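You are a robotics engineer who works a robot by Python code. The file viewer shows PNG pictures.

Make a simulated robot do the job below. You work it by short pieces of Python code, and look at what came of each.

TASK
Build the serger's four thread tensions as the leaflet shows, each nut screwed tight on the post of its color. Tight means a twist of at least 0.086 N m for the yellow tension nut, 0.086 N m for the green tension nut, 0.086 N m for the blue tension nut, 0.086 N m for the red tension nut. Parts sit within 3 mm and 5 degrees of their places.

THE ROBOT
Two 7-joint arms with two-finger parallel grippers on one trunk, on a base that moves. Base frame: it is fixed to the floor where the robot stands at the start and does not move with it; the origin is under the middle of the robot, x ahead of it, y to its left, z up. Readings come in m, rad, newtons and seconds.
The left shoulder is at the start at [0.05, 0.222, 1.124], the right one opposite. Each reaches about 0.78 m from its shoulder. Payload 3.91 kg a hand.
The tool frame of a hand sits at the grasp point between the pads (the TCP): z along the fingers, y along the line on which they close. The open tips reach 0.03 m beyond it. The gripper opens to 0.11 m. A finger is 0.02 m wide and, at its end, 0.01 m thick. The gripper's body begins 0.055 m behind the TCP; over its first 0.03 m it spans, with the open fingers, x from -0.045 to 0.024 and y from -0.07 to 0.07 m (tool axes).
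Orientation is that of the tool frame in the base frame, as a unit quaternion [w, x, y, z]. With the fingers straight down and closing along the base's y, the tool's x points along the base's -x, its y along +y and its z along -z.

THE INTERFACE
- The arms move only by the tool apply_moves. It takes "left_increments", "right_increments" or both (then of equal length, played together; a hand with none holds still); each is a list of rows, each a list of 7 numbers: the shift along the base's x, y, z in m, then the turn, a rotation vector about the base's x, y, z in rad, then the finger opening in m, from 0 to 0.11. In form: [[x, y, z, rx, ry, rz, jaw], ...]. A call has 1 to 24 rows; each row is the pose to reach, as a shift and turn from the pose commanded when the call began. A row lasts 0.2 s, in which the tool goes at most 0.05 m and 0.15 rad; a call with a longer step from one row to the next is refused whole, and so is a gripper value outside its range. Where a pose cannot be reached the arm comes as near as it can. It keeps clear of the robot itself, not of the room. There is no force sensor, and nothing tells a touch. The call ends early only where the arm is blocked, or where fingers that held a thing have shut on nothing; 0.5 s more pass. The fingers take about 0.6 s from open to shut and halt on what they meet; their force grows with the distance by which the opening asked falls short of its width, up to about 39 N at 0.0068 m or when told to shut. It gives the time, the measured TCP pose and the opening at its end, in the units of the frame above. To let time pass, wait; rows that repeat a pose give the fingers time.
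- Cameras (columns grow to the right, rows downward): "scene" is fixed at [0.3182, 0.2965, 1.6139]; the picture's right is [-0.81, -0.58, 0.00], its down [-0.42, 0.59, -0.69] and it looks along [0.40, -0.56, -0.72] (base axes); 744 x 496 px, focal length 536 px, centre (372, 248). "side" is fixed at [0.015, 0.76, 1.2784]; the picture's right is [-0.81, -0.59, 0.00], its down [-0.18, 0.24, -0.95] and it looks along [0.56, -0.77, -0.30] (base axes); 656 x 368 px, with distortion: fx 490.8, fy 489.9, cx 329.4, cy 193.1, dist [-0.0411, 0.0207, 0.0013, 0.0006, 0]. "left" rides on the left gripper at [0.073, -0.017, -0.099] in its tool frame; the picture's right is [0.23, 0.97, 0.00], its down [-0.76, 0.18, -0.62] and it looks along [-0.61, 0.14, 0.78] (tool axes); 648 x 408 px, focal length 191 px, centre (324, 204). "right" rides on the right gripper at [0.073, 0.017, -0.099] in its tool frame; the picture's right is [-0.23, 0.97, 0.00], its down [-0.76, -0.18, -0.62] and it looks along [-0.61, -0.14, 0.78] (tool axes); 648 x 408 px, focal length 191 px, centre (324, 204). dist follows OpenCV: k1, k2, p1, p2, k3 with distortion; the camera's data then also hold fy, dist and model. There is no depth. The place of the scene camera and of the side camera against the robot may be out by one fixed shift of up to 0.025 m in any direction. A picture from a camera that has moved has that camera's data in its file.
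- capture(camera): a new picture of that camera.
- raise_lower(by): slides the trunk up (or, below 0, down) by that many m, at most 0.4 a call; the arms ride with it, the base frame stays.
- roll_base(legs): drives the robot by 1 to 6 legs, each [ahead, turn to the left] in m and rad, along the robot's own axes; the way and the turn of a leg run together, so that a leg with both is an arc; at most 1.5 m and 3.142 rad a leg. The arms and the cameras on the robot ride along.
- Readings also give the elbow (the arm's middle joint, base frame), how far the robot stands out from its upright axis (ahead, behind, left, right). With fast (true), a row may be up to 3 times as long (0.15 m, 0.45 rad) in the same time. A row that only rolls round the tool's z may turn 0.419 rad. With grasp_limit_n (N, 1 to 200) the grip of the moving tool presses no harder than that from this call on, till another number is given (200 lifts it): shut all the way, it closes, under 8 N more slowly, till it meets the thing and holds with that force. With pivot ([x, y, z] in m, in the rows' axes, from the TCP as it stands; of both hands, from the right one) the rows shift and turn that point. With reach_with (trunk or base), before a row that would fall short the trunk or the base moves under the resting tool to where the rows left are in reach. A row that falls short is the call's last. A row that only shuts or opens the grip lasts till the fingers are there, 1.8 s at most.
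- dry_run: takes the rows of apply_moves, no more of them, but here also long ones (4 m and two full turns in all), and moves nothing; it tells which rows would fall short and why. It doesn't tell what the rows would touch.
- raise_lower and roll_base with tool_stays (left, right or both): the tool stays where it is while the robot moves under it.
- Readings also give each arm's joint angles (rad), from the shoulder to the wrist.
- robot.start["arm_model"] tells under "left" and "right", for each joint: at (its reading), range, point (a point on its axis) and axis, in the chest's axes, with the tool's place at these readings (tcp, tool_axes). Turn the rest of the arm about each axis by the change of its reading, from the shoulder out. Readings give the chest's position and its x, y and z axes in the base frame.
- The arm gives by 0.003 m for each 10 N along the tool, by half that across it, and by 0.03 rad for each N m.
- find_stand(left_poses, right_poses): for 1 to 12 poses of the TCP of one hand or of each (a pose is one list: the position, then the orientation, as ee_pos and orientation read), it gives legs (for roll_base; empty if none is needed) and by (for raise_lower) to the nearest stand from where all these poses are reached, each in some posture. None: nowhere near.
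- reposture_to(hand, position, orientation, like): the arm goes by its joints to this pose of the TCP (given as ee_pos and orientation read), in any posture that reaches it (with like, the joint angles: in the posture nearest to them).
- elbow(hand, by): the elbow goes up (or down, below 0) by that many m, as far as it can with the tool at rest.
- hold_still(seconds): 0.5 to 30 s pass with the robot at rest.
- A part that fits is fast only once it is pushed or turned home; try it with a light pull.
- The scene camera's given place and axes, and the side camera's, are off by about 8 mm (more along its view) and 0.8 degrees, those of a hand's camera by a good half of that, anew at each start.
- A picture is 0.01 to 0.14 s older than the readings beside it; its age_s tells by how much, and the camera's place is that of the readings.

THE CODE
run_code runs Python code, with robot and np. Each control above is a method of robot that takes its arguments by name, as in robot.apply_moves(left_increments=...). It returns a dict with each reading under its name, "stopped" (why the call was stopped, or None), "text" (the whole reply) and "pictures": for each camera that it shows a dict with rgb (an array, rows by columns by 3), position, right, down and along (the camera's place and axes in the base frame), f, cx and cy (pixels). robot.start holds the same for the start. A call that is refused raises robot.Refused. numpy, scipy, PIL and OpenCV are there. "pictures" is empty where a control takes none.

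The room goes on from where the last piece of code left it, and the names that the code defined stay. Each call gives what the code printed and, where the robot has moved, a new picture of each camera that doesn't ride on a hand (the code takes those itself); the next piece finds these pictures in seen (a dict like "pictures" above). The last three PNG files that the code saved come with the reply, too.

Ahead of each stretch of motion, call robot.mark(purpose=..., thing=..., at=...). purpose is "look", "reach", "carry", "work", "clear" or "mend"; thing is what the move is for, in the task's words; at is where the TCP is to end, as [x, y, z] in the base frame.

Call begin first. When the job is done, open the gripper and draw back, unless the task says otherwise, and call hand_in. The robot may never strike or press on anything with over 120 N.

Request:
begin()

```text
The code runs in /workdir/runs/start0.
clock: 0.0
left_ee_pos: [0.3916, 0.0972, 1.1601]
left_orientation: [0.001, -0.001, 1.0, 0.0]
left_width: 0.1098
left_joint angles: [1.997, 0.496, -1.363, 1.644, -1.14, 1.93, -1.871]
left_elbow: [0.2958, 0.3441, 1.2393]
right_ee_pos: [0.3697, -0.1625, 1.1173]
right_orientation: [0.001, 0.0, 1.0, 0.0]
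right_width: 0.1101
right_joint angles: [1.77, 0.724, -1.173, 1.904, -1.227, 2.011, -1.854]
right_elbow: [0.2806, -0.4082, 1.1786]
trunk travel left (down, up): [-0.366, 0.116]
robot x, y, heading: [0.0001, 0.0035, -0.001]
stands out: [0.437, 0.293, 0.412, 0.474]
chest position: [-0.0008, -0.0, 1.1257]
chest axes: [[1.0, 0.0, 0.0], [0.0, 1.0, 0.0], [0.0, 0.0, 1.0]]
at 0 s; pictures: scene, side
```

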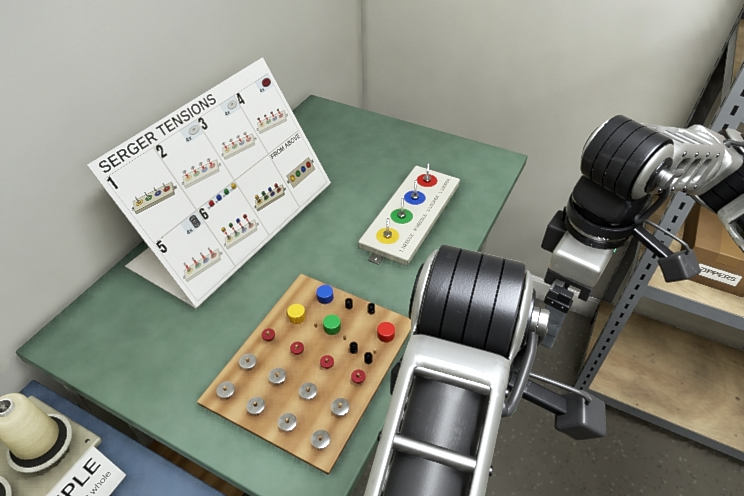

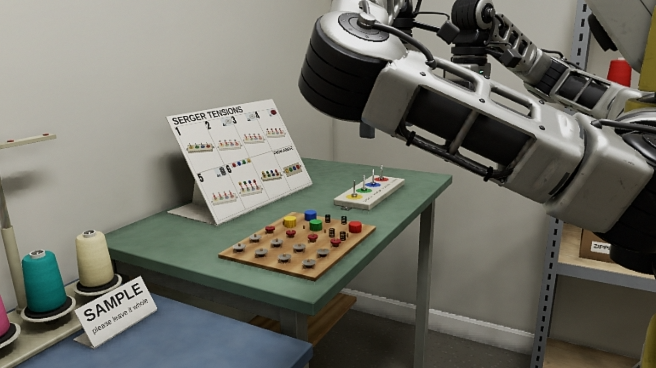

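```python
from PIL import Image
import cv2, json
print(robot.start.keys())
print(robot.start['text'])
print(robot.start['arm_model'])
P={}
for c in ['scene','side','left','right']:
    r=robot.capture(camera=c)
    P[c]=r['pictures'][c]
    print(c,{k:v for k,v in P[c].items() if k!='rgb'})
    Image.fromarray(P[c]['rgb']).save(f'{c}0.png')
def crop(img,x0,y0,x1,y1,s,name):
    Image.fromarray(img[y0:y1,x0:x1]).resize(((x1-x0)*s,(y1-y0)*s),Image.LANCZOS).save(name)
crop(P['scene']['rgb'],80,50,340,310,5,'a.png')
crop(P['left']['rgb'],0,0,648,408,2,'b.png')
crop(P['right']['rgb'],0,0,648,408,2,'c.png')
```

```text
dict_keys(['stopped', 'text', 'clock', 'left_ee_pos', 'left_orientation', 'left_width', 'left_joint angles', 'left_elbow', 'right_ee_pos', 'right_orientation', 'right_width', 'right_joint angles', 'right_elbow', 'trunk travel left (down, up)', 'robot x, y, heading', 'stands out', 'chest position', 'chest axes', 'pictures', 'arm_model'])
clock: 0.0
left_ee_pos: [0.3916, 0.0972, 1.1601]
left_orientation: [0.001, -0.001, 1.0, 0.0]
left_width: 0.1098
left_joint angles: [1.997, 0.496, -1.363, 1.644, -1.14, 1.93, -1.871]
left_elbow: [0.2958, 0.3441, 1.2393]
right_ee_pos: [0.3697, -0.1625, 1.1173]
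right_orientation: [0.001, 0.0, 1.0, 0.0]
right_width: 0.1101
right_joint angles: [1.77, 0.724, -1.173, 1.904, -1.227, 2.011, -1.854]
right_elbow: [0.2806, -0.4082, 1.1786]
trunk travel left (down, up): [-0.366, 0.116]
robot x, y, heading: [0.0001, 0.0035, -0.001]
stands out: [0.437, 0.293, 0.412, 0.474]
chest position: [-0.0008, -0.0, 1.1257]
chest axes: [[1.0, 0.0, 0.0], [0.0, 1.0, 0.0], [0.0, 0.0, 1.0]]
{'left': {'at': [1.99735, 0.49515, -1.36345, 1.64445, -1.1397, 1.93016, -1.87134], 'range': [[-1.15192, 2.96706], [-0.40143, 2.56563], [-2.56563, 2.56563], [0.03491, 2.51327], [-2.86234, 2.86234], [-2.00713, 2.00713], [-3.00197, 3.00197]], 'point': [[0.05, 0.1578, 0.0], [0.05, 0.2222, 0.0], [0.1215, 0.2647, 0.0325], [0.2952, 0.3464, 0.1159], [0.3373, 0.2723, 0.1562], [0.3918, 0.0972, 0.2251], [0.3918, 0.0972, 0.1701]], 'axis': [[0.0, -1.0, 0.0], [-0.4137, 0.0, 0.9104], [-0.8011, -0.4751, -0.3641], [0.4939, -0.1812, -0.8504], [-0.2782, 0.8937, -0.352], [0.9548, 0.2972, -0.0001], [0.0, 0.0004, 1.0]], 'slides': [False, False, False, False, False, False, False], 'tcp': [0.3918, 0.0972, 0.0351], 'tool_axes': [[-1.0, -0.0011, 0.0], [-0.0011, 1.0, -0.0004], [0.0, -0.0004, -1.0]]}, 'right': {'at': [1.77064, 0.72414, -1.17234, 1.90398, -1.22766, 2.00992, -1.85354], 'range': [[-1.15192, 2.96706], [-0.40143, 2.56563], [-2.56563, 2.56563], [0.03491, 2.51327], [-2.86234, 2.86234], [-2.00713, 2.00713], [-3.00197, 3.00197]], 'point': [[0.05, -0.1578, 0.0], [0.05, -0.2222, 0.0], [0.1155, -0.2814, 0.0133], [0.2789, -0.4056, 0.0543], [0.3195, -0.3335, 0.0996], [0.369, -0.1633, 0.1828], [0.369, -0.1633, 0.1278]], 'axis': [[0.0, -1.0, 0.0], [0.1985, 0.0, -0.9801], [0.7342, -0.6625, 0.1487], [-0.4348, -0.2906, 0.8523], [0.2526, 0.8691, 0.4252], [-0.9603, 0.2791, -0.0001], [0.0001, 0.0, -1.0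]], 'slides': [False, False, False, False, False, False, False], 'tcp': [0.369, -0.1633, -0.0072], 'tool_axes': [[-1.0, 0.0002, -0.0001], [0.0002, 1.0, 0.0], [0.0001, 0.0, -1.0]]}}
scene {'position': array([0.3182, 0.2965, 1.6139]), 'right': array([-0.813 , -0.5822,  0.    ]), 'down': array([-0.4221,  0.5894, -0.6887]), 'along': array([ 0.401, -0.56 , -0.725]), 'f': 536.3, 'cx': 372.0, 'cy': 248.0, 'age_s': 0.089}
side {'position': array([0.015 , 0.76  , 1.2784]), 'right': array([-0.8067, -0.5909,  0.    ]), 'down': array([-0.1782,  0.2433, -0.9534]), 'along': array([ 0.5634, -0.7692, -0.3016]), 'f': 490.8, 'cx': 329.4, 'cy': 193.1, 'fy': 489.9, 'dist': array([-0.0411,  0.0207,  0.0013,  0.0006,  0.    ]), 'model': 'radial', 'age_s': 0.103}
left {'position': array([0.3177, 0.0802, 1.2598]), 'right': array([-0.2271,  0.9739,  0.0012]), 'down': array([0.7617, 0.1769, 0.6233]), 'along': array([ 0.6069,  0.1425, -0.7819]), 'f': 191.2, 'cx': 324.0, 'cy': 204.0, 'age_s': 0.027}
right {'position': array([ 0.2958, -0.1445,  1.2146]), 'right': array([0.2274, 0.9738, 0.0016]), 'down': array([ 0.7617, -0.1789,  0.6227]), 'along': array([ 0.6066, -0.1403, -0.7824]), 'f': 191.2, 'cx': 324.0, 'cy': 204.0, 'age_s': 0.034}
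at 0 s; pictures: a.png, b.png, c.png
```

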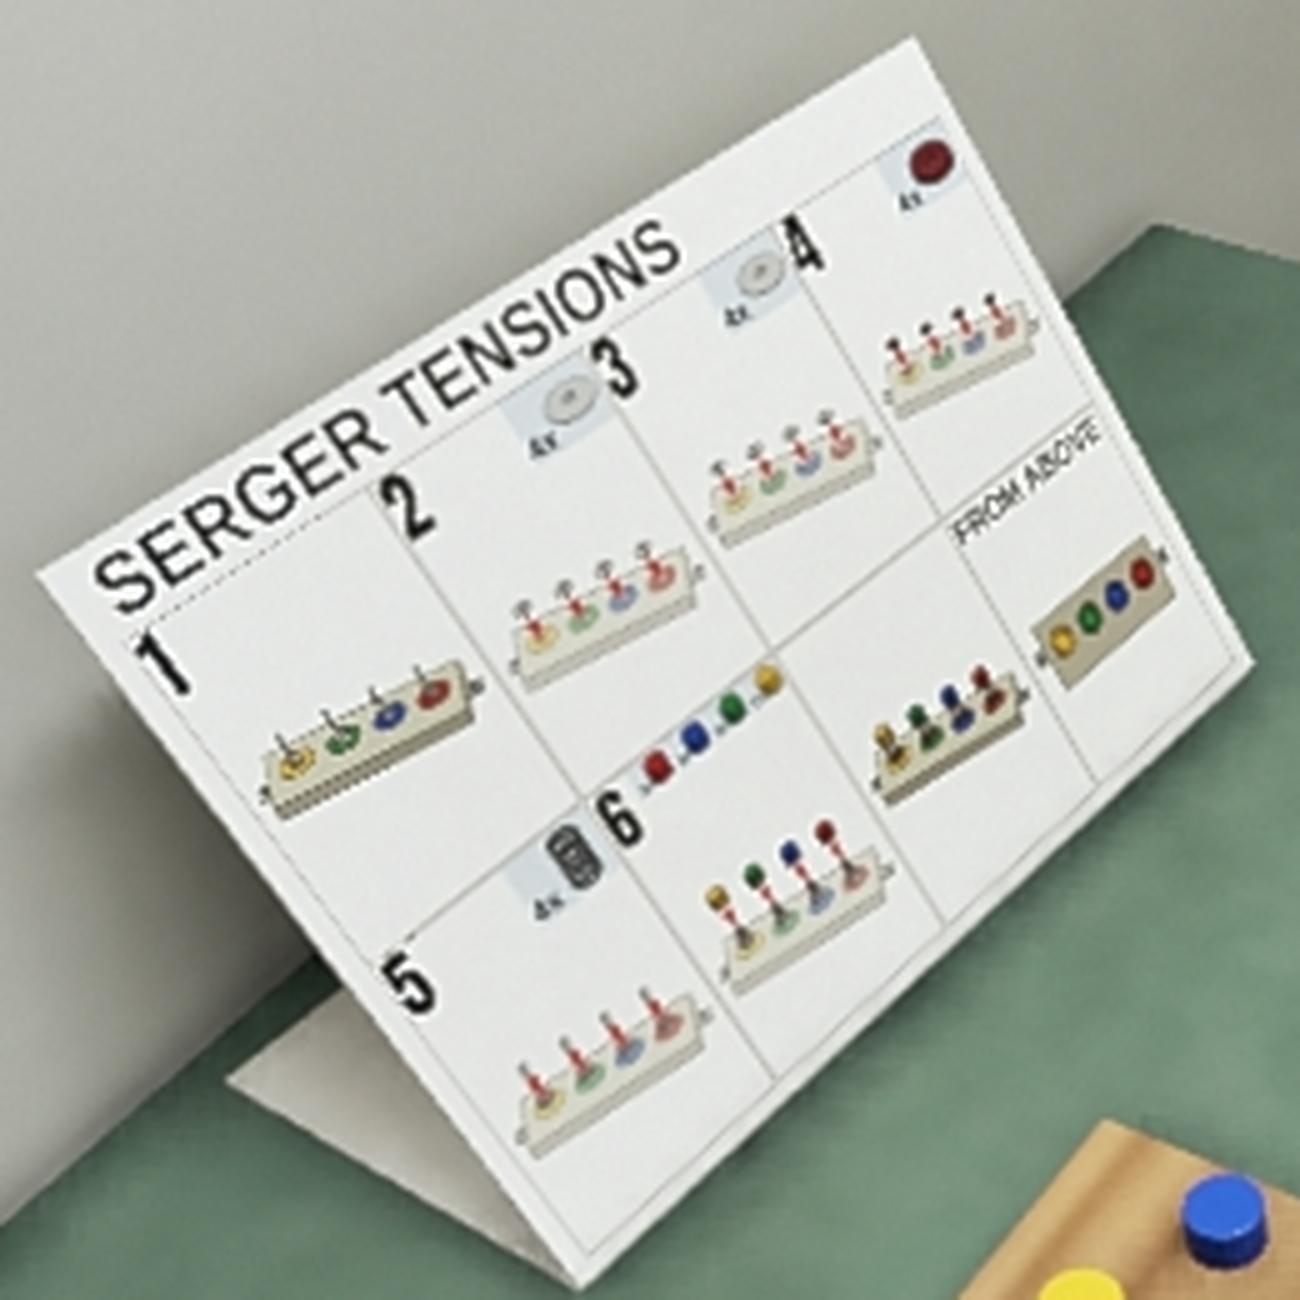

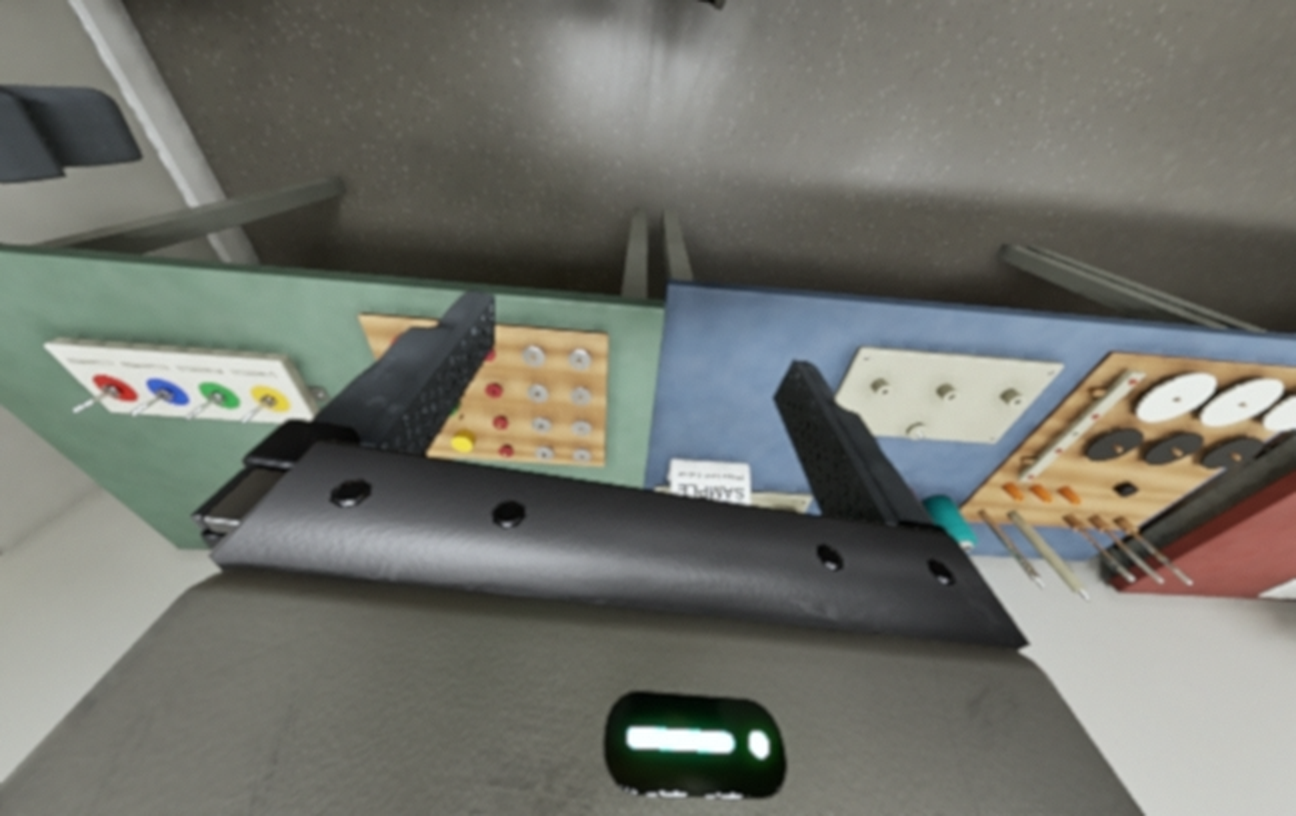

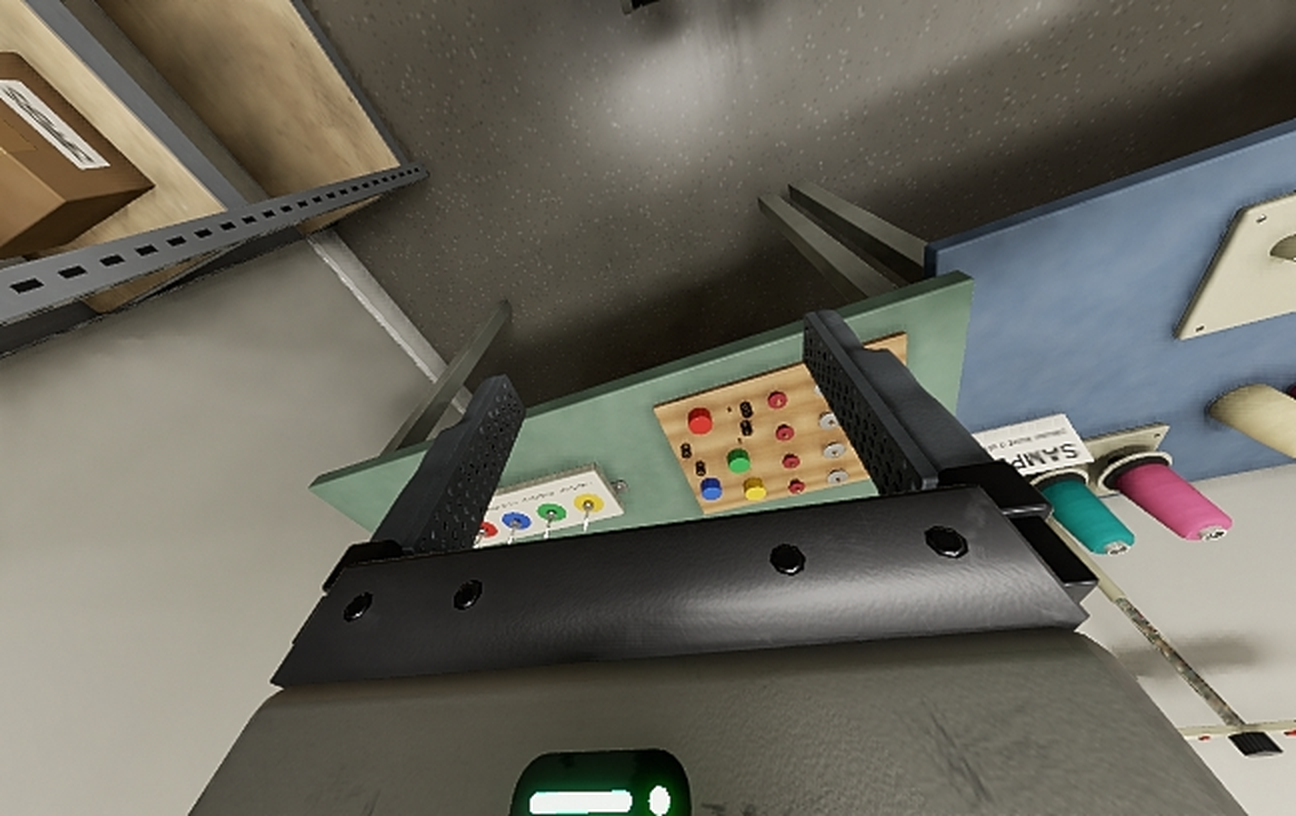

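```python
def avgcap(c,n=6):
    ims=[]
    for i in range(n):
        p=robot.capture(camera=c)['pictures'][c]
        ims.append(p['rgb'].astype(float))
    print(c,'std',np.std(ims,axis=0).mean())
    p=dict(p); p['rgb']=np.clip(np.mean(ims,0)+.5,0,255).astype(np.uint8)
    return p
for c in P: P[c]=avgcap(c,4)
crop(P['scene']['rgb'],190,265,420,480,6,'a.png')
crop(P['scene']['rgb'],345,150,475,280,10,'b.png')
crop(P['side']['rgb'],210,155,420,290,7,'c.png')
```

```text
scene std 0.6238054002901667
side std 0.6027165485330763
left std 4.927837873332031
right std 2.093252893680695
at 0 s; pictures: a.png, b.png, c.png
```

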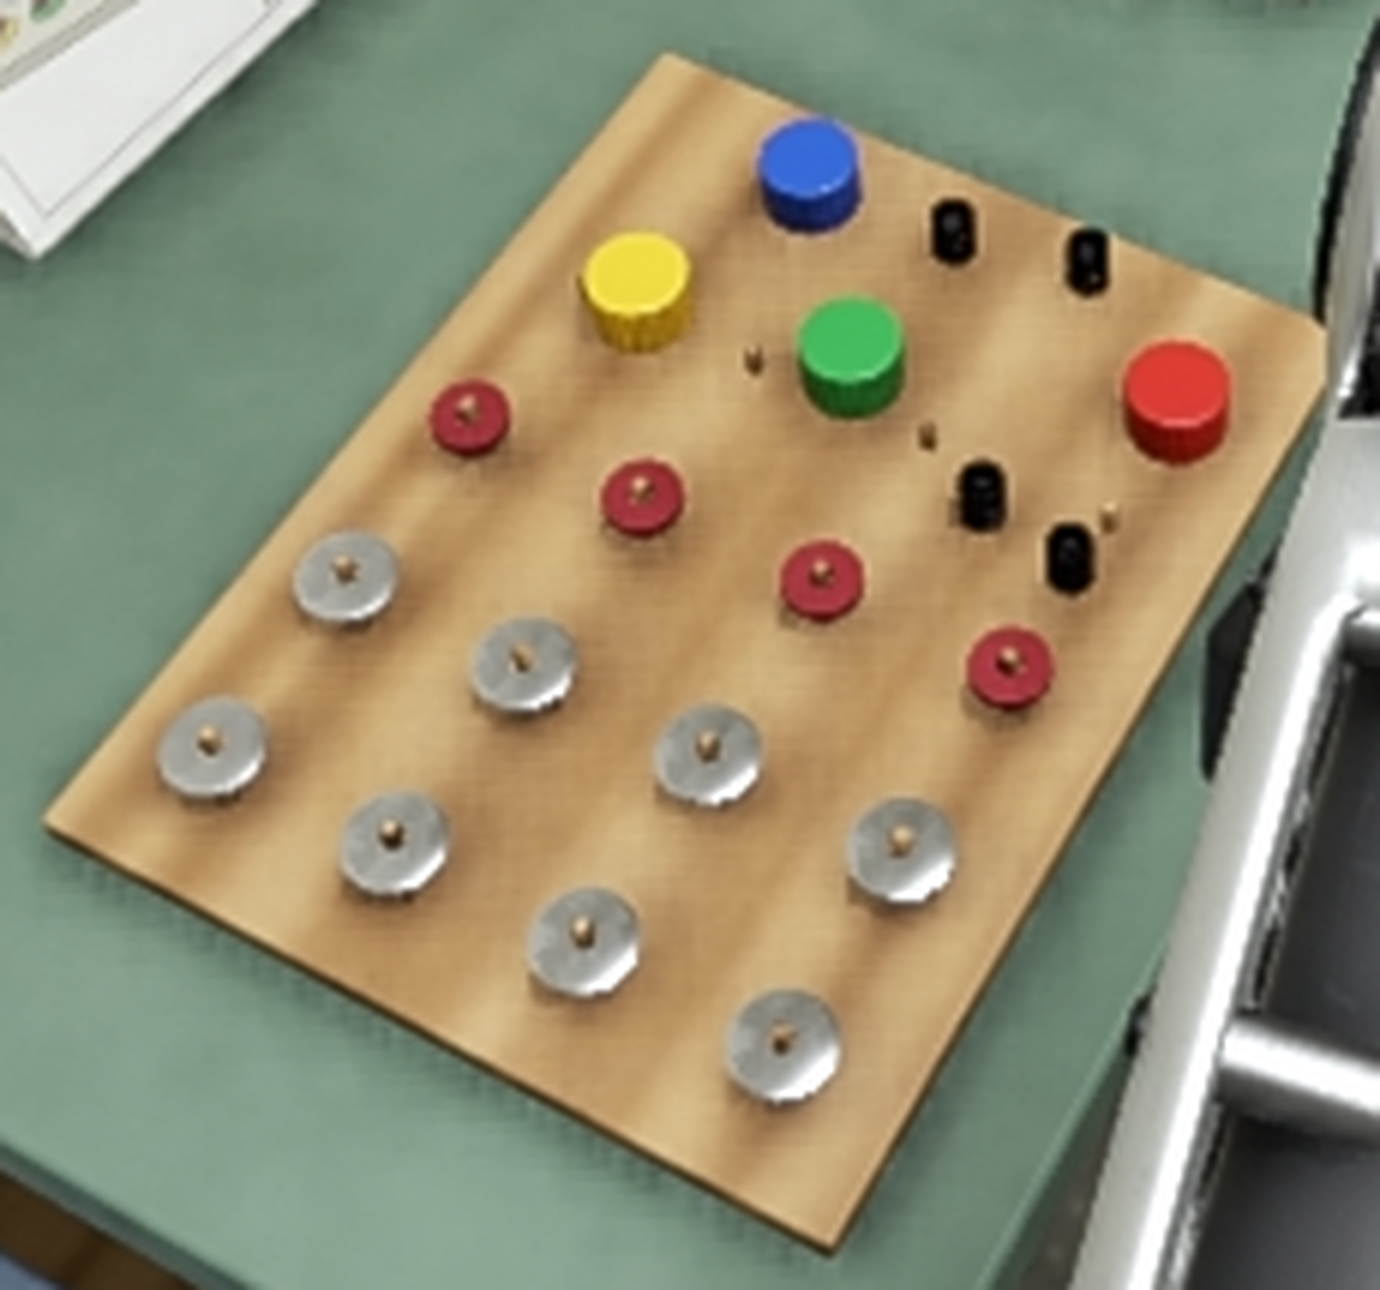

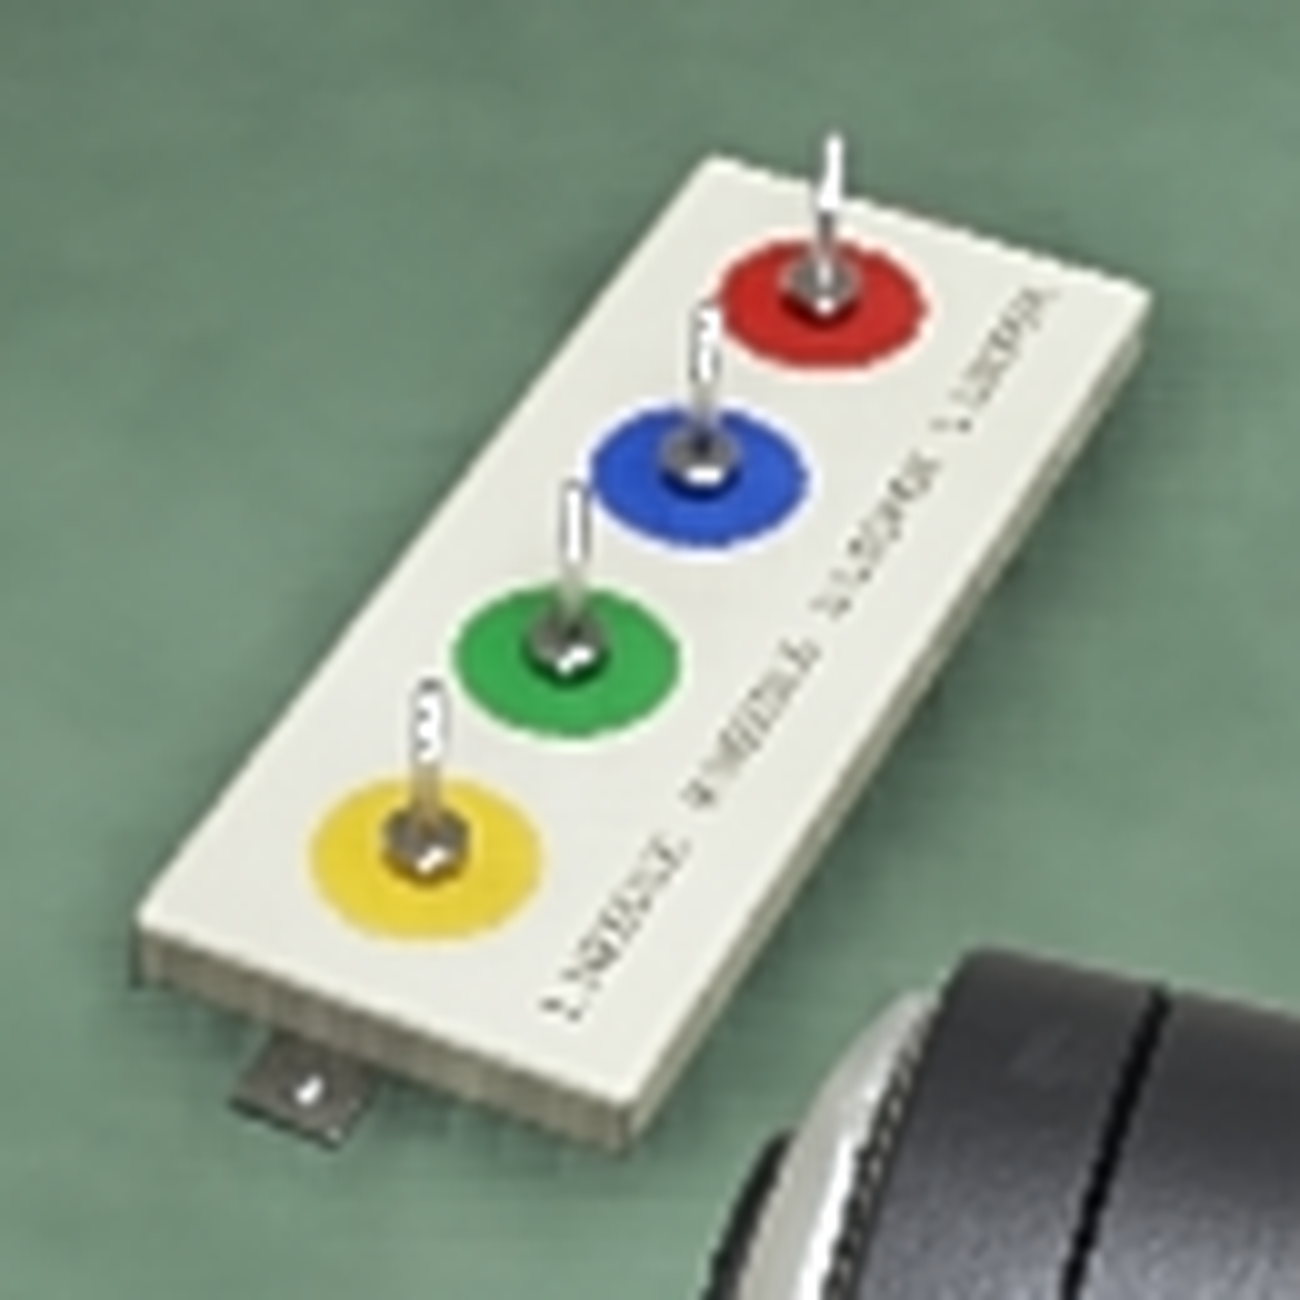

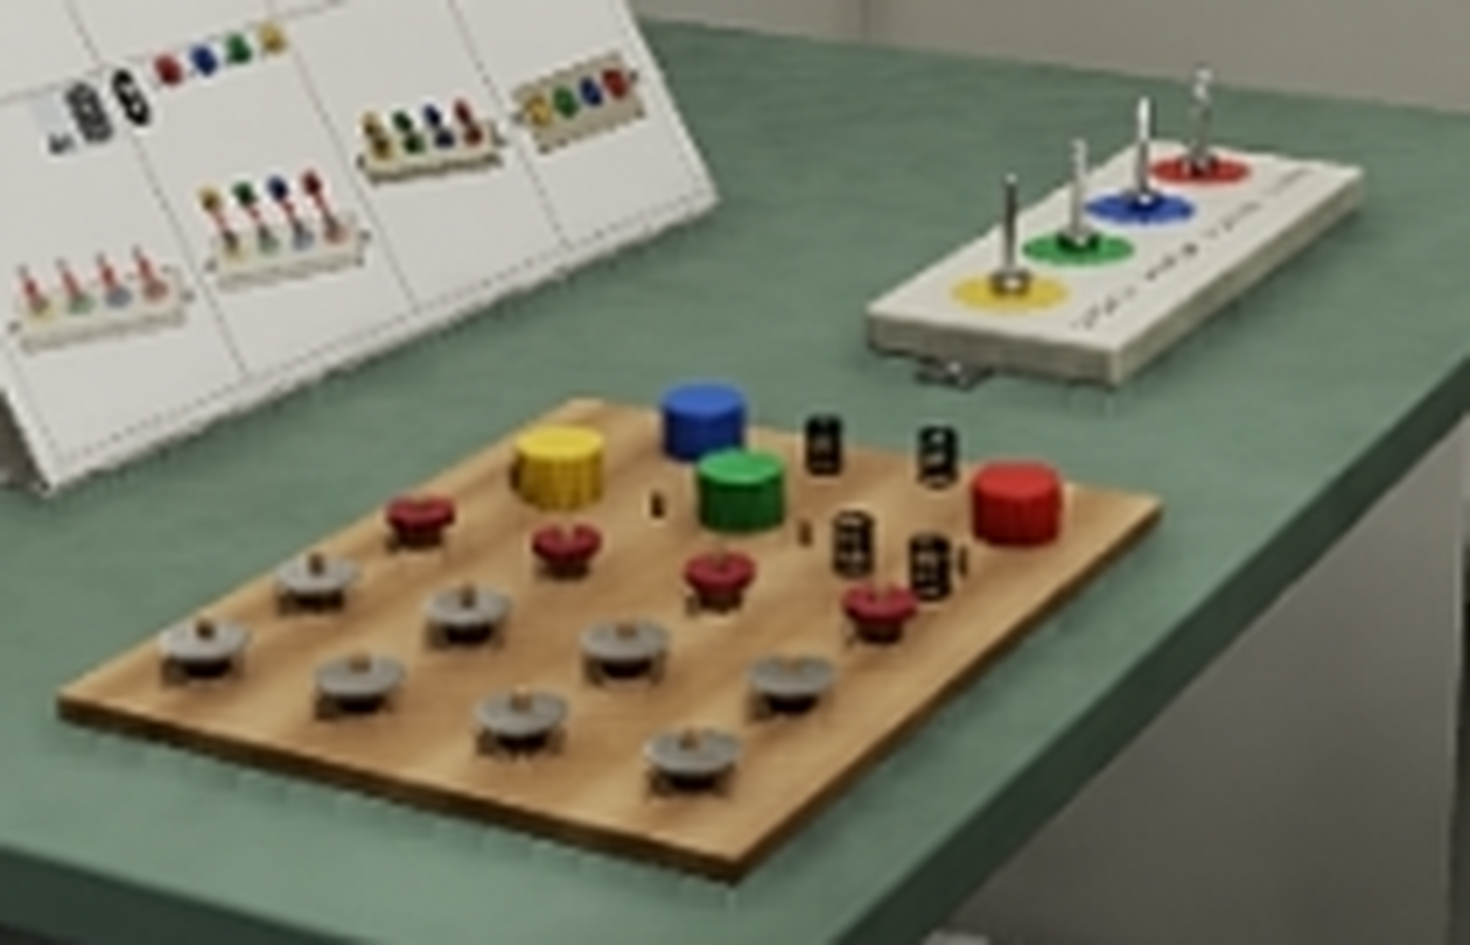

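```python
np.set_printoptions(precision=4,suppress=True,linewidth=160)
from scipy.spatial.transform import Rotation as Rot
from scipy.optimize import least_squares
def camR(p):
    M=np.array([p['right'],p['down'],p['along']],float).T
    U,S,Vt=np.linalg.svd(M); return U@Vt
def ray(p,u,v):
    fy=p.get('fy',p['f'])
    if 'dist' in p:
        K=np.array([[p['f'],0,p['cx']],[0,fy,p['cy']],[0,0,1]])
        x,y=cv2.undistortPoints(np.array([[[u,v]]],float),K,np.array(p['dist']))[0,0]
    else: x,y=(u-p['cx'])/p['f'],(v-p['cy'])/fy
    d=camR(p)@np.array([x,y,1.]); return np.array(p['position'],float),d/np.linalg.norm(d)
def proj(p,X):
    X=np.atleast_2d(np.array(X,float)); c=(X-p['position'])@camR(p)
    x,y=c[:,0]/c[:,2],c[:,1]/c[:,2]
    if 'dist' in p:
        k1,k2,p1,p2,k3=p['dist']; r2=x*x+y*y; k=1+k1*r2+k2*r2**2+k3*r2**3
        x,y=x*k+2*p1*x*y+p2*(r2+2*x*x),y*k+p1*(r2+2*y*y)+2*p2*x*y
    return np.stack([p['cx']+p['f']*x,p['cy']+p.get('fy',p['f'])*y],1).squeeze()
def tri(rays):
    A=np.zeros((3,3));b=np.zeros(3)
    for o,d in rays:
        M=np.eye(3)-np.outer(d,d);A+=M;b+=M@o
    X=np.linalg.solve(A,b)
    return X,[np.linalg.norm(np.cross(X-o,d)) for o,d in rays]
def onz(p,u,v,z):
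    o,d=ray(p,u,v); return o+d*(z-o[2])/d[2]
sc=lambda x,y:(190+x/6,265+y/6); sc2=lambda x,y:(345+x/10,150+y/10); sd=lambda x,y:(210+x/7,155+y/7)
OBS={}
for n,a,b in [('A0',(210,738),(205,628)),('A1',(391,830),(360,660)),('A2',(582,930),(521,697)),('A3',(783,1036),(692,738)),
 ('B0',(345,568),(317,563)),('B1',(521,656),(467,595)),('B2',(707,743),(625,628)),('B3',(901,838),(792,660)),
 ('W0',(467,405),(420,500)),('W1',(641,487),(565,532)),('W2',(821,570),(719,560)),('W3',(1009,657),(880,592)),
 ('Nb',(808,158),(703,397)),('Ny',(637,272),(558,438)),('Ng',(851,338),(741,463)),('Nr',(1177,385),(1017,477)),
 ('S0',(953,231),(823,445)),('S1',(1087,261),(938,456)),('S2',(982,495),(853,543)),('S3',(1070,558),(929,567)),
 ('c0',(46,820),(58,697)),('c1',(832,1245),(737,860)),('c2',(668,52),(578,398))]:
    OBS[n]=(sc(*a),sd(*b))
for n,a,b in [('Ty',(430,685),(1010,177)),('Tg',(573,485),(1079,140)),('Tb',(708,305),(1144,100)),('Tr',(835,135),(1205,68)),
 ('Cy',(426,858),(1010,292)),('Cg',(567,661),(1078,248)),('Cb',(699,477),(1141,208)),('Cr',(821,304),(1200,170)),
 ('p0',(135,915),(868,312)),('p1',(630,1105),(1117,348)),('p2',(1152,292),(1362,170))]:
    OBS[n]=(sc2(*a),sd(*b))
X0={}
for n,(a,b) in OBS.items():
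    X,e=tri([ray(P['scene'],*a),ray(P['side'],*b)]); X0[n]=X
    print(n,X,np.array(e),'L',proj(P['left'],X),'R',proj(P['right'],X))
crop(P['left']['rgb'],10,140,330,250,5,'b.png')
crop(P['right']['rgb'],225,160,465,280,6,'c.png')
```

```text
A0 [0.7494 0.0886 0.8529] [0.001 0.001] L [294.2788 229.2013] R [443.8929 232.5865]
A1 [0.6917 0.0802 0.8544] [0.0012 0.0012] L [293.9894 215.31  ] R [444.1766 218.4541]
A2 [0.634  0.0724 0.855 ] [0.0009 0.0009] L [293.8977 199.1691] R [444.5454 201.8449]
A3 [0.5761 0.0645 0.855 ] [0.0007 0.0007] L [293.7874 180.322 ] R [444.801  182.3259]
B0 [0.7569 0.0316 0.8537] [0.0008 0.0008] L [275.1176 228.0942] R [422.0993 237.7791]
B1 [0.6991 0.0239 0.8544] [0.0009 0.0009] L [273.7947 213.8378] R [421.0048 224.0558]
B2 [0.6422 0.0147 0.8545] [0.0009 0.0009] L [271.7224 197.5479] R [418.9763 208.5529]
B3 [0.5839 0.0071 0.8564] [0.001 0.001] L [269.8414 178.7662] R [417.6886 190.4898]
W0 [ 0.7656 -0.0263  0.8551] [0.001 0.001] L [255.2927 227.3778] R [400.9865 243.2631]
W1 [ 0.7081 -0.0344  0.8545] [0.0007 0.0007] L [252.5712 212.7118] R [398.175  229.9877]
W2 [ 0.6501 -0.0422  0.8562] [0.0008 0.0008] L [249.3494 196.3138] R [395.3901 215.2751]
W3 [ 0.5925 -0.0504  0.8567] [0.0009 0.0009] L [245.5872 177.1589] R [391.8416 198.1411]
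Nb [ 0.7399 -0.1478  0.8622] [0.0008 0.0008] L [210.1361 215.9572] R [358.0706 245.8614]
Ny [ 0.7542 -0.0857  0.8619] [0.0001 0.0001] L [233.5829 223.0791] R [380.3618 245.7112]
Ng [ 0.6887 -0.1039  0.8618] [0.0007 0.0007] L [225.0179 204.7219] R [372.2103 231.1956]
Nr [ 0.6029 -0.1437  0.8639] [0.001 0.001] L [203.817  174.6472] R [353.052  210.3841]
S0 [ 0.6937 -0.1578  0.851 ] [0.0006 0.0006] L [205.8114 200.0702] R [351.8674 232.6344]
S1 [ 0.6543 -0.172   0.8513] [0.0009 0.0009] L [197.5731 187.2104] R [344.4824 223.5892]
S2 [ 0.631  -0.0892  0.8512] [0.0008 0.0008] L [230.8313 185.8694] R [375.6023 211.6228]
S3 [ 0.5992 -0.0871  0.8512] [0.0009 0.0009] L [230.8369 175.3591] R [375.636  201.7324]
c0 [0.7765 0.1257 0.8359] [0.001 0.001] L [305.2547 232.9244] R [453.2366 232.5063]
c1 [0.539  0.0924 0.8393] [0.0011 0.0011] L [308.011  166.3893] R [457.7617 161.4149]
c2 [ 0.8164 -0.1686  0.8396] [0.0004 0.0004] L [209.7415 227.7053] R [353.4365 256.2148]
Ty [ 0.7322 -0.3353  0.9022] [0.0003 0.0003] L [121.7708 211.8166] R [292.933 265.359]
Tg [ 0.7423 -0.4016  0.901 ] [0.0007 0.0007] L [ 93.5412 209.9175] R [272.3147 270.0533]
Tb [ 0.7484 -0.462   0.9042] [0.0011 0.0011] L [ 64.8711 208.3409] R [253.6365 274.868 ]
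Tr [ 0.7569 -0.5271  0.9038] [0.0015 0.0015] L [ 35.5414 206.1484] R [235.066  278.9669]
Cy [ 0.7323 -0.3363  0.8539] [0.0006 0.0006] L [136.3137 199.9176] R [294.6513 251.3784]
Cg [ 0.7405 -0.3998  0.855 ] [0.0006 0.0006] L [110.3494 198.2358] R [275.7652 256.274 ]
Cb [ 0.749  -0.4639  0.8555] [0.0006 0.0006] L [ 83.8893 196.4468] R [257.6158 260.8873]
Cr [ 0.7575 -0.5278  0.8564] [0.0009 0.0009] L [ 56.8573 194.727 ] R [240.2789 265.3978]
p0 [ 0.7725 -0.2938  0.849 ] [0.0012 0.0012] L [159.4855 212.5031] R [311.9517 256.0087]
p1 [ 0.6631 -0.3052  0.8528] [0.0009 0.0009] L [140.3733 180.2456] R [297.3998 234.1222]
p2 [ 0.701  -0.5756  0.855 ] [0.0005 0.0005] L [ 19.305 171.95 ] R [217.2057 256.6549]
at 0 s; pictures: b.png, c.png
```

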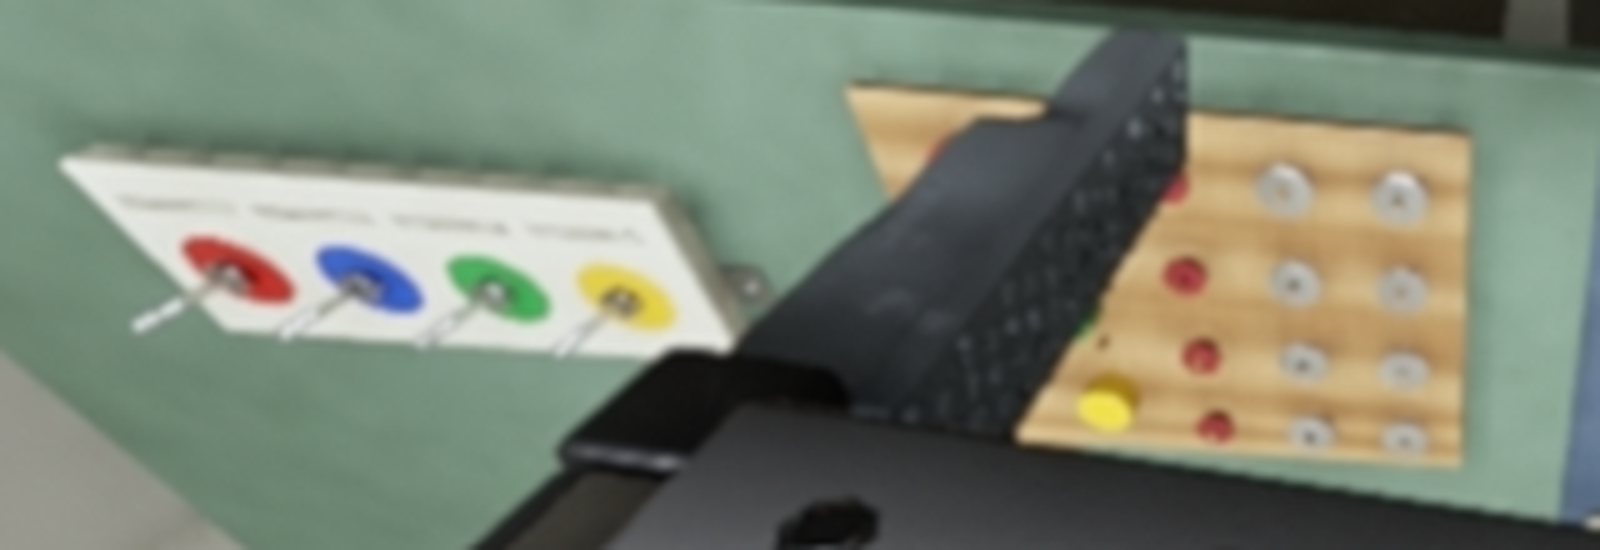

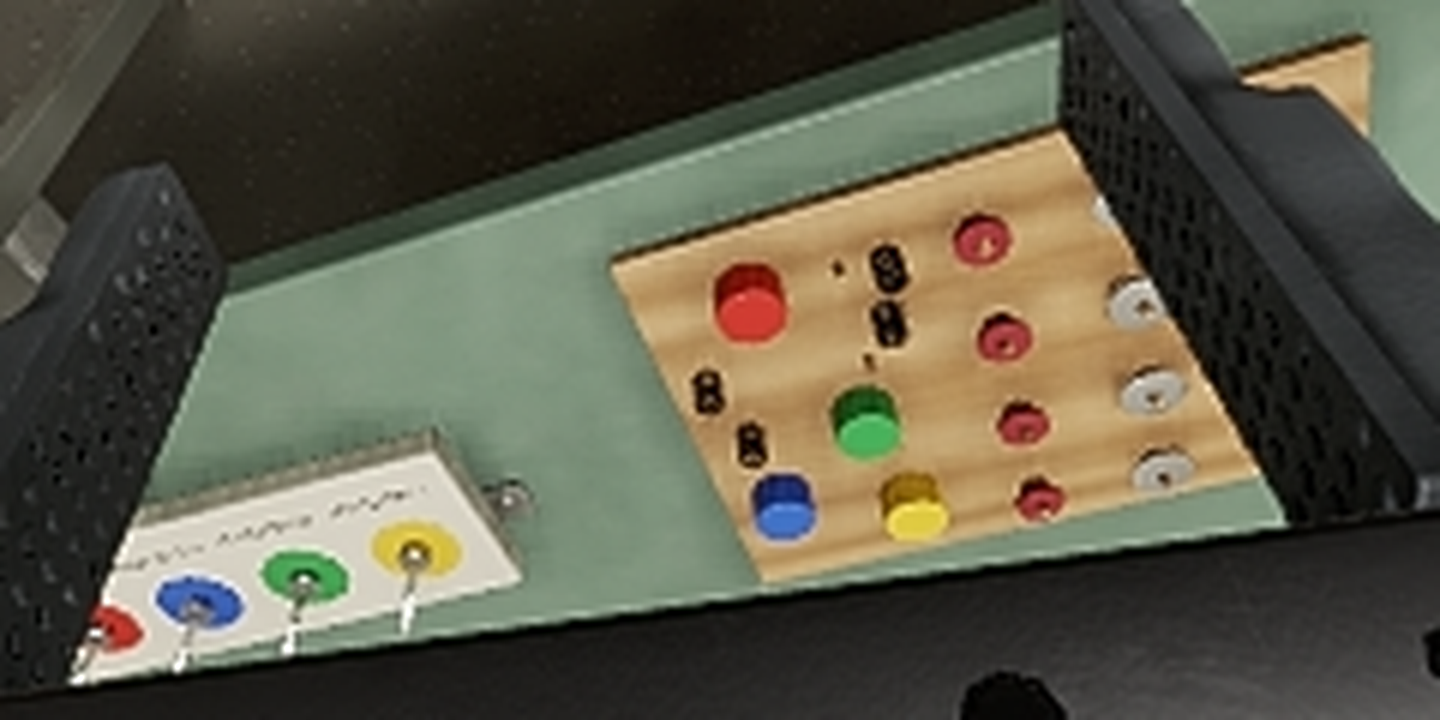

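```python
R_=P['right'];L_=P['left'];S_=P['scene']
print('table corners',onz(S_,527,156,0.832),onz(S_,312,95,0.832),onz(S_,17,353,0.832),onz(S_,350,490,0.832))
print('table from R',onz(R_,155,243,0.832),onz(R_,486,140,0.832))
print('legs',onz(R_,381,99,0),onz(R_,396,93,0),onz(R_,252,151,0),'shelf foot',onz(R_,213,87,0),onz(R_,150,0,0.1))
print('legs L',onz(L_,319,106,0),onz(L_,335,107,0),onz(L_,170,92,0))
for n,a,b in [('lf TL',(87,164),(166,118)),('lf TR',(263,57),(272,99)),('lf BR',(331,183),(313,183)),('lf BL',(196,308),(217,225)),('tc',(527,156),(452,176))]:
    print(n,tri([ray(S_,*a),ray(P['side'],*b)]))
def quat(yaw):
    q=(Rot.from_euler('z',yaw)*Rot.from_quat([0,1,0,0])).as_quat(); return [q[3],q[0],q[1],q[2]]
yaw0=np.radians(7.6)
poses=[list(X0[k]+[0,0,dz])+quat(yaw0) for k,dz in [('A0',0.02),('A3',0.02),('Cr',0.03),('Cy',0.03),('Tr',0.07),('Nr',0.02),('A0',0.09)]]
r=robot.find_stand(right_poses=poses);print(r['text'])
crop(P['side']['rgb'],280,0,656,368,3,'a.png')
crop(P['scene']['rgb'],400,0,744,496,3,'b.png')
```

```text
table corners [ 0.6254 -0.7721  0.832 ] [ 1.2242 -0.6844  0.832 ] [1.0971 0.2427 0.832 ] [0.5023 0.0926 0.832 ]
table from R [ 0.6226 -0.7488  0.832 ] [0.5063 0.1434 0.832 ]
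legs [0.5726 0.1237 0.    ] [0.5615 0.2063 0.    ] [ 0.6897 -0.7259  0.    ] shelf foot [ 0.3047 -0.7664  0.    ] [-0.022  -0.7876  0.1   ]
legs L [0.5721 0.1103 0.    ] [0.5556 0.205  0.    ] [ 0.6948 -0.7379  0.    ]
lf TL (array([1.086 , 0.0034, 1.0866]), [np.float64(0.00039003222793706496), np.float64(0.0003900322279371342)])
lf TR (array([ 1.0973, -0.4097,  1.0935]), [np.float64(0.0016812996691054633), np.float64(0.001681299669105366)])
lf BR (array([ 0.9377, -0.4111,  0.8407]), [np.float64(0.0004540606044255739), np.float64(0.0004540606044252384)])
lf BL (array([0.9232, 0.0001, 0.8308]), [np.float64(0.0010095457324684593), np.float64(0.0010095457324682607)])
tc (array([ 0.6233, -0.7685,  0.8352]), [np.float64(0.0010805842172277034), np.float64(0.0010805842172275392)])
legs: [[0.0, -0.244], [0.3092, 0.0], [0.0, 0.768]]
by: 0.1
at 0 s; pictures: scene, side, a.png, b.png
```

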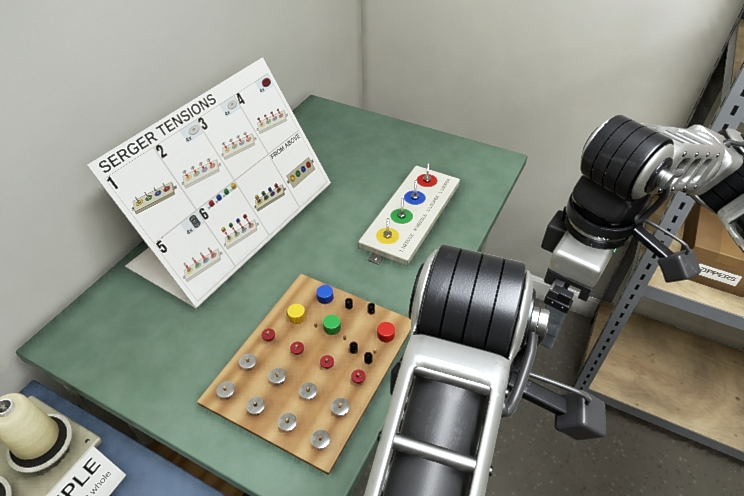

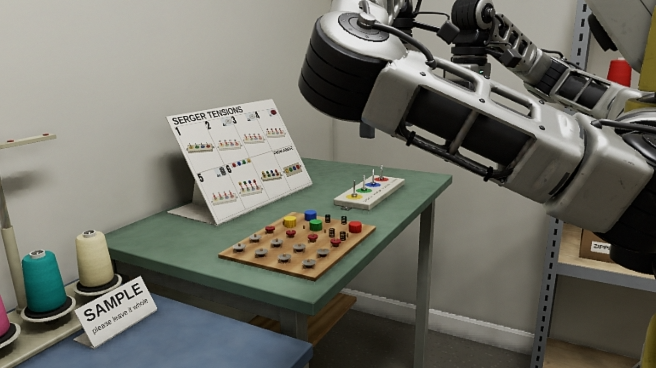

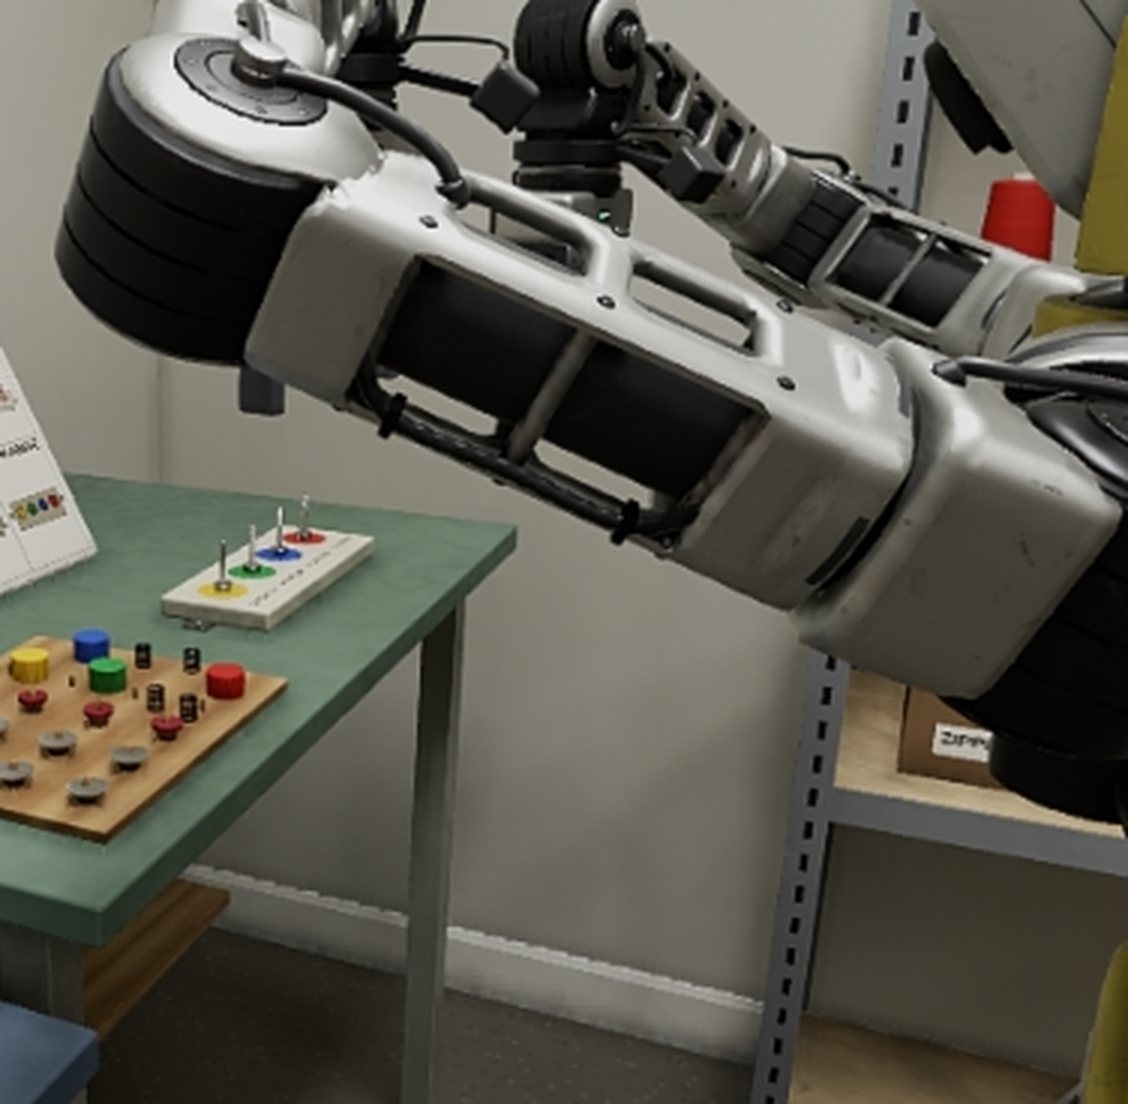

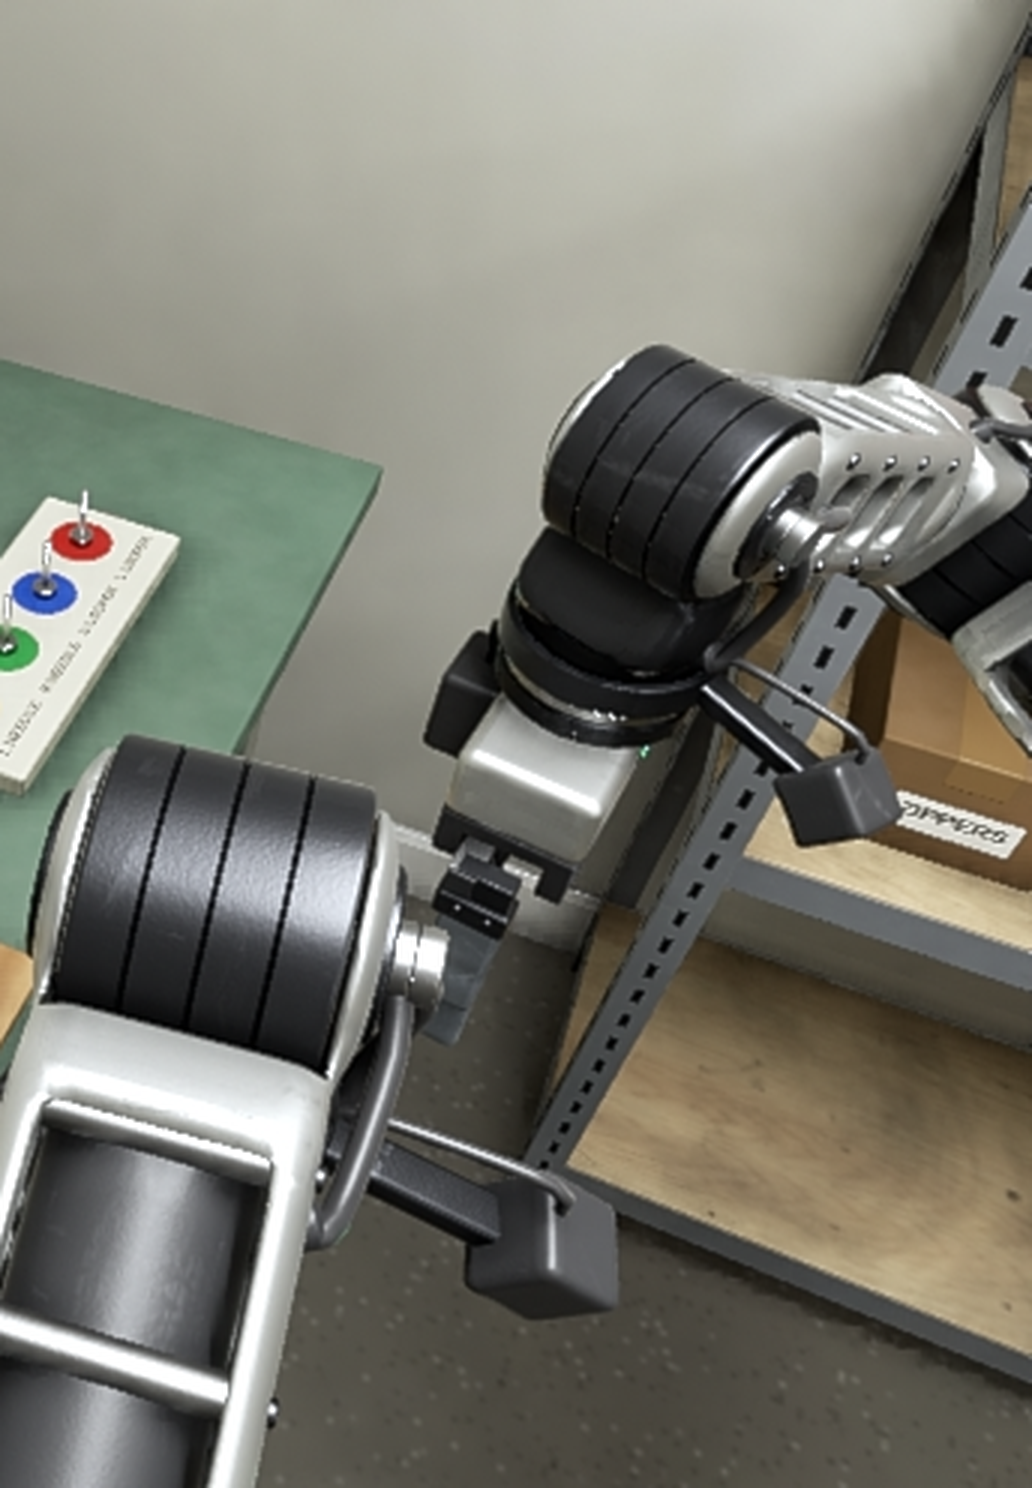

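```python
AM=robot.start['arm_model']['right']
qa=np.array(AM['at']);rng=np.array(AM['range']);pts=np.array(AM['point']);axs=np.array(AM['axis']);axs/=np.linalg.norm(axs,axis=1)[:,None]
def fk(q):
    R=np.eye(3);t=np.zeros(3);el=None
    for i in range(7):
        if i==3: el=R@pts[3]+t
        Ri=Rot.from_rotvec(axs[i]*(q[i]-qa[i])).as_matrix()
        t=R@(pts[i]-Ri@pts[i])+t;R=R@Ri
    return R@np.array(AM['tcp'])+t,R@np.array(AM['tool_axes']).T,el
def Rdown(yaw): return (Rot.from_euler('z',yaw)*Rot.from_quat([0,1,0,0])).as_matrix()
def ik(p,R,q0,elz):
    def f(q):
        a,b,e=fk(q); return np.r_[(a-p)*10,Rot.from_matrix(b@R.T).as_rotvec(),0.3*(e[2]-elz)]
    s=least_squares(f,q0,bounds=(rng[:,0],rng[:,1])); return s.x,np.abs(s.fun[:6]).max()
for bx,by,h,cz in [(0.26,-0.07,0.40,1.2)]:
    Rb=Rot.from_euler('z',h).as_matrix();tb=np.array([bx,by,cz])
    for k,z in [('A0',0.87),('A0',0.96),('A3',0.87),('S3',0.87),('Nr',0.87),('Nr',0.96),('Cy',0.88),('Cr',0.88),('Cr',0.96)]:
        for elz in [-0.12,-0.03]:
            p=X0[k].copy();p[2]=z
            q,e=ik(Rb.T@(p-tb),Rb.T@Rdown(-0.65),qa,elz)
            print(k,z,q.round(2),round(e,4),(Rb@fk(q)[2]+tb).round(2))
```

```text
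Traceback (most recent call last):
  File "code5", line 21, in <module>
    q,e=ik(Rb.T@(p-tb),Rb.T@Rdown(-0.65),qa,elz)
        ~~^^^^^^^^^^^^^^^^^^^^^^^^^^^^^^^^^^^^^^
  File "code5", line 15, in ik
    s=least_squares(f,q0,bounds=(rng[:,0],rng[:,1])); return s.x,np.abs(s.fun[:6]).max()
ValueError: Initial guess is outside of provided bounds
at 0 s; pictures: none, as the robot has not moved
```

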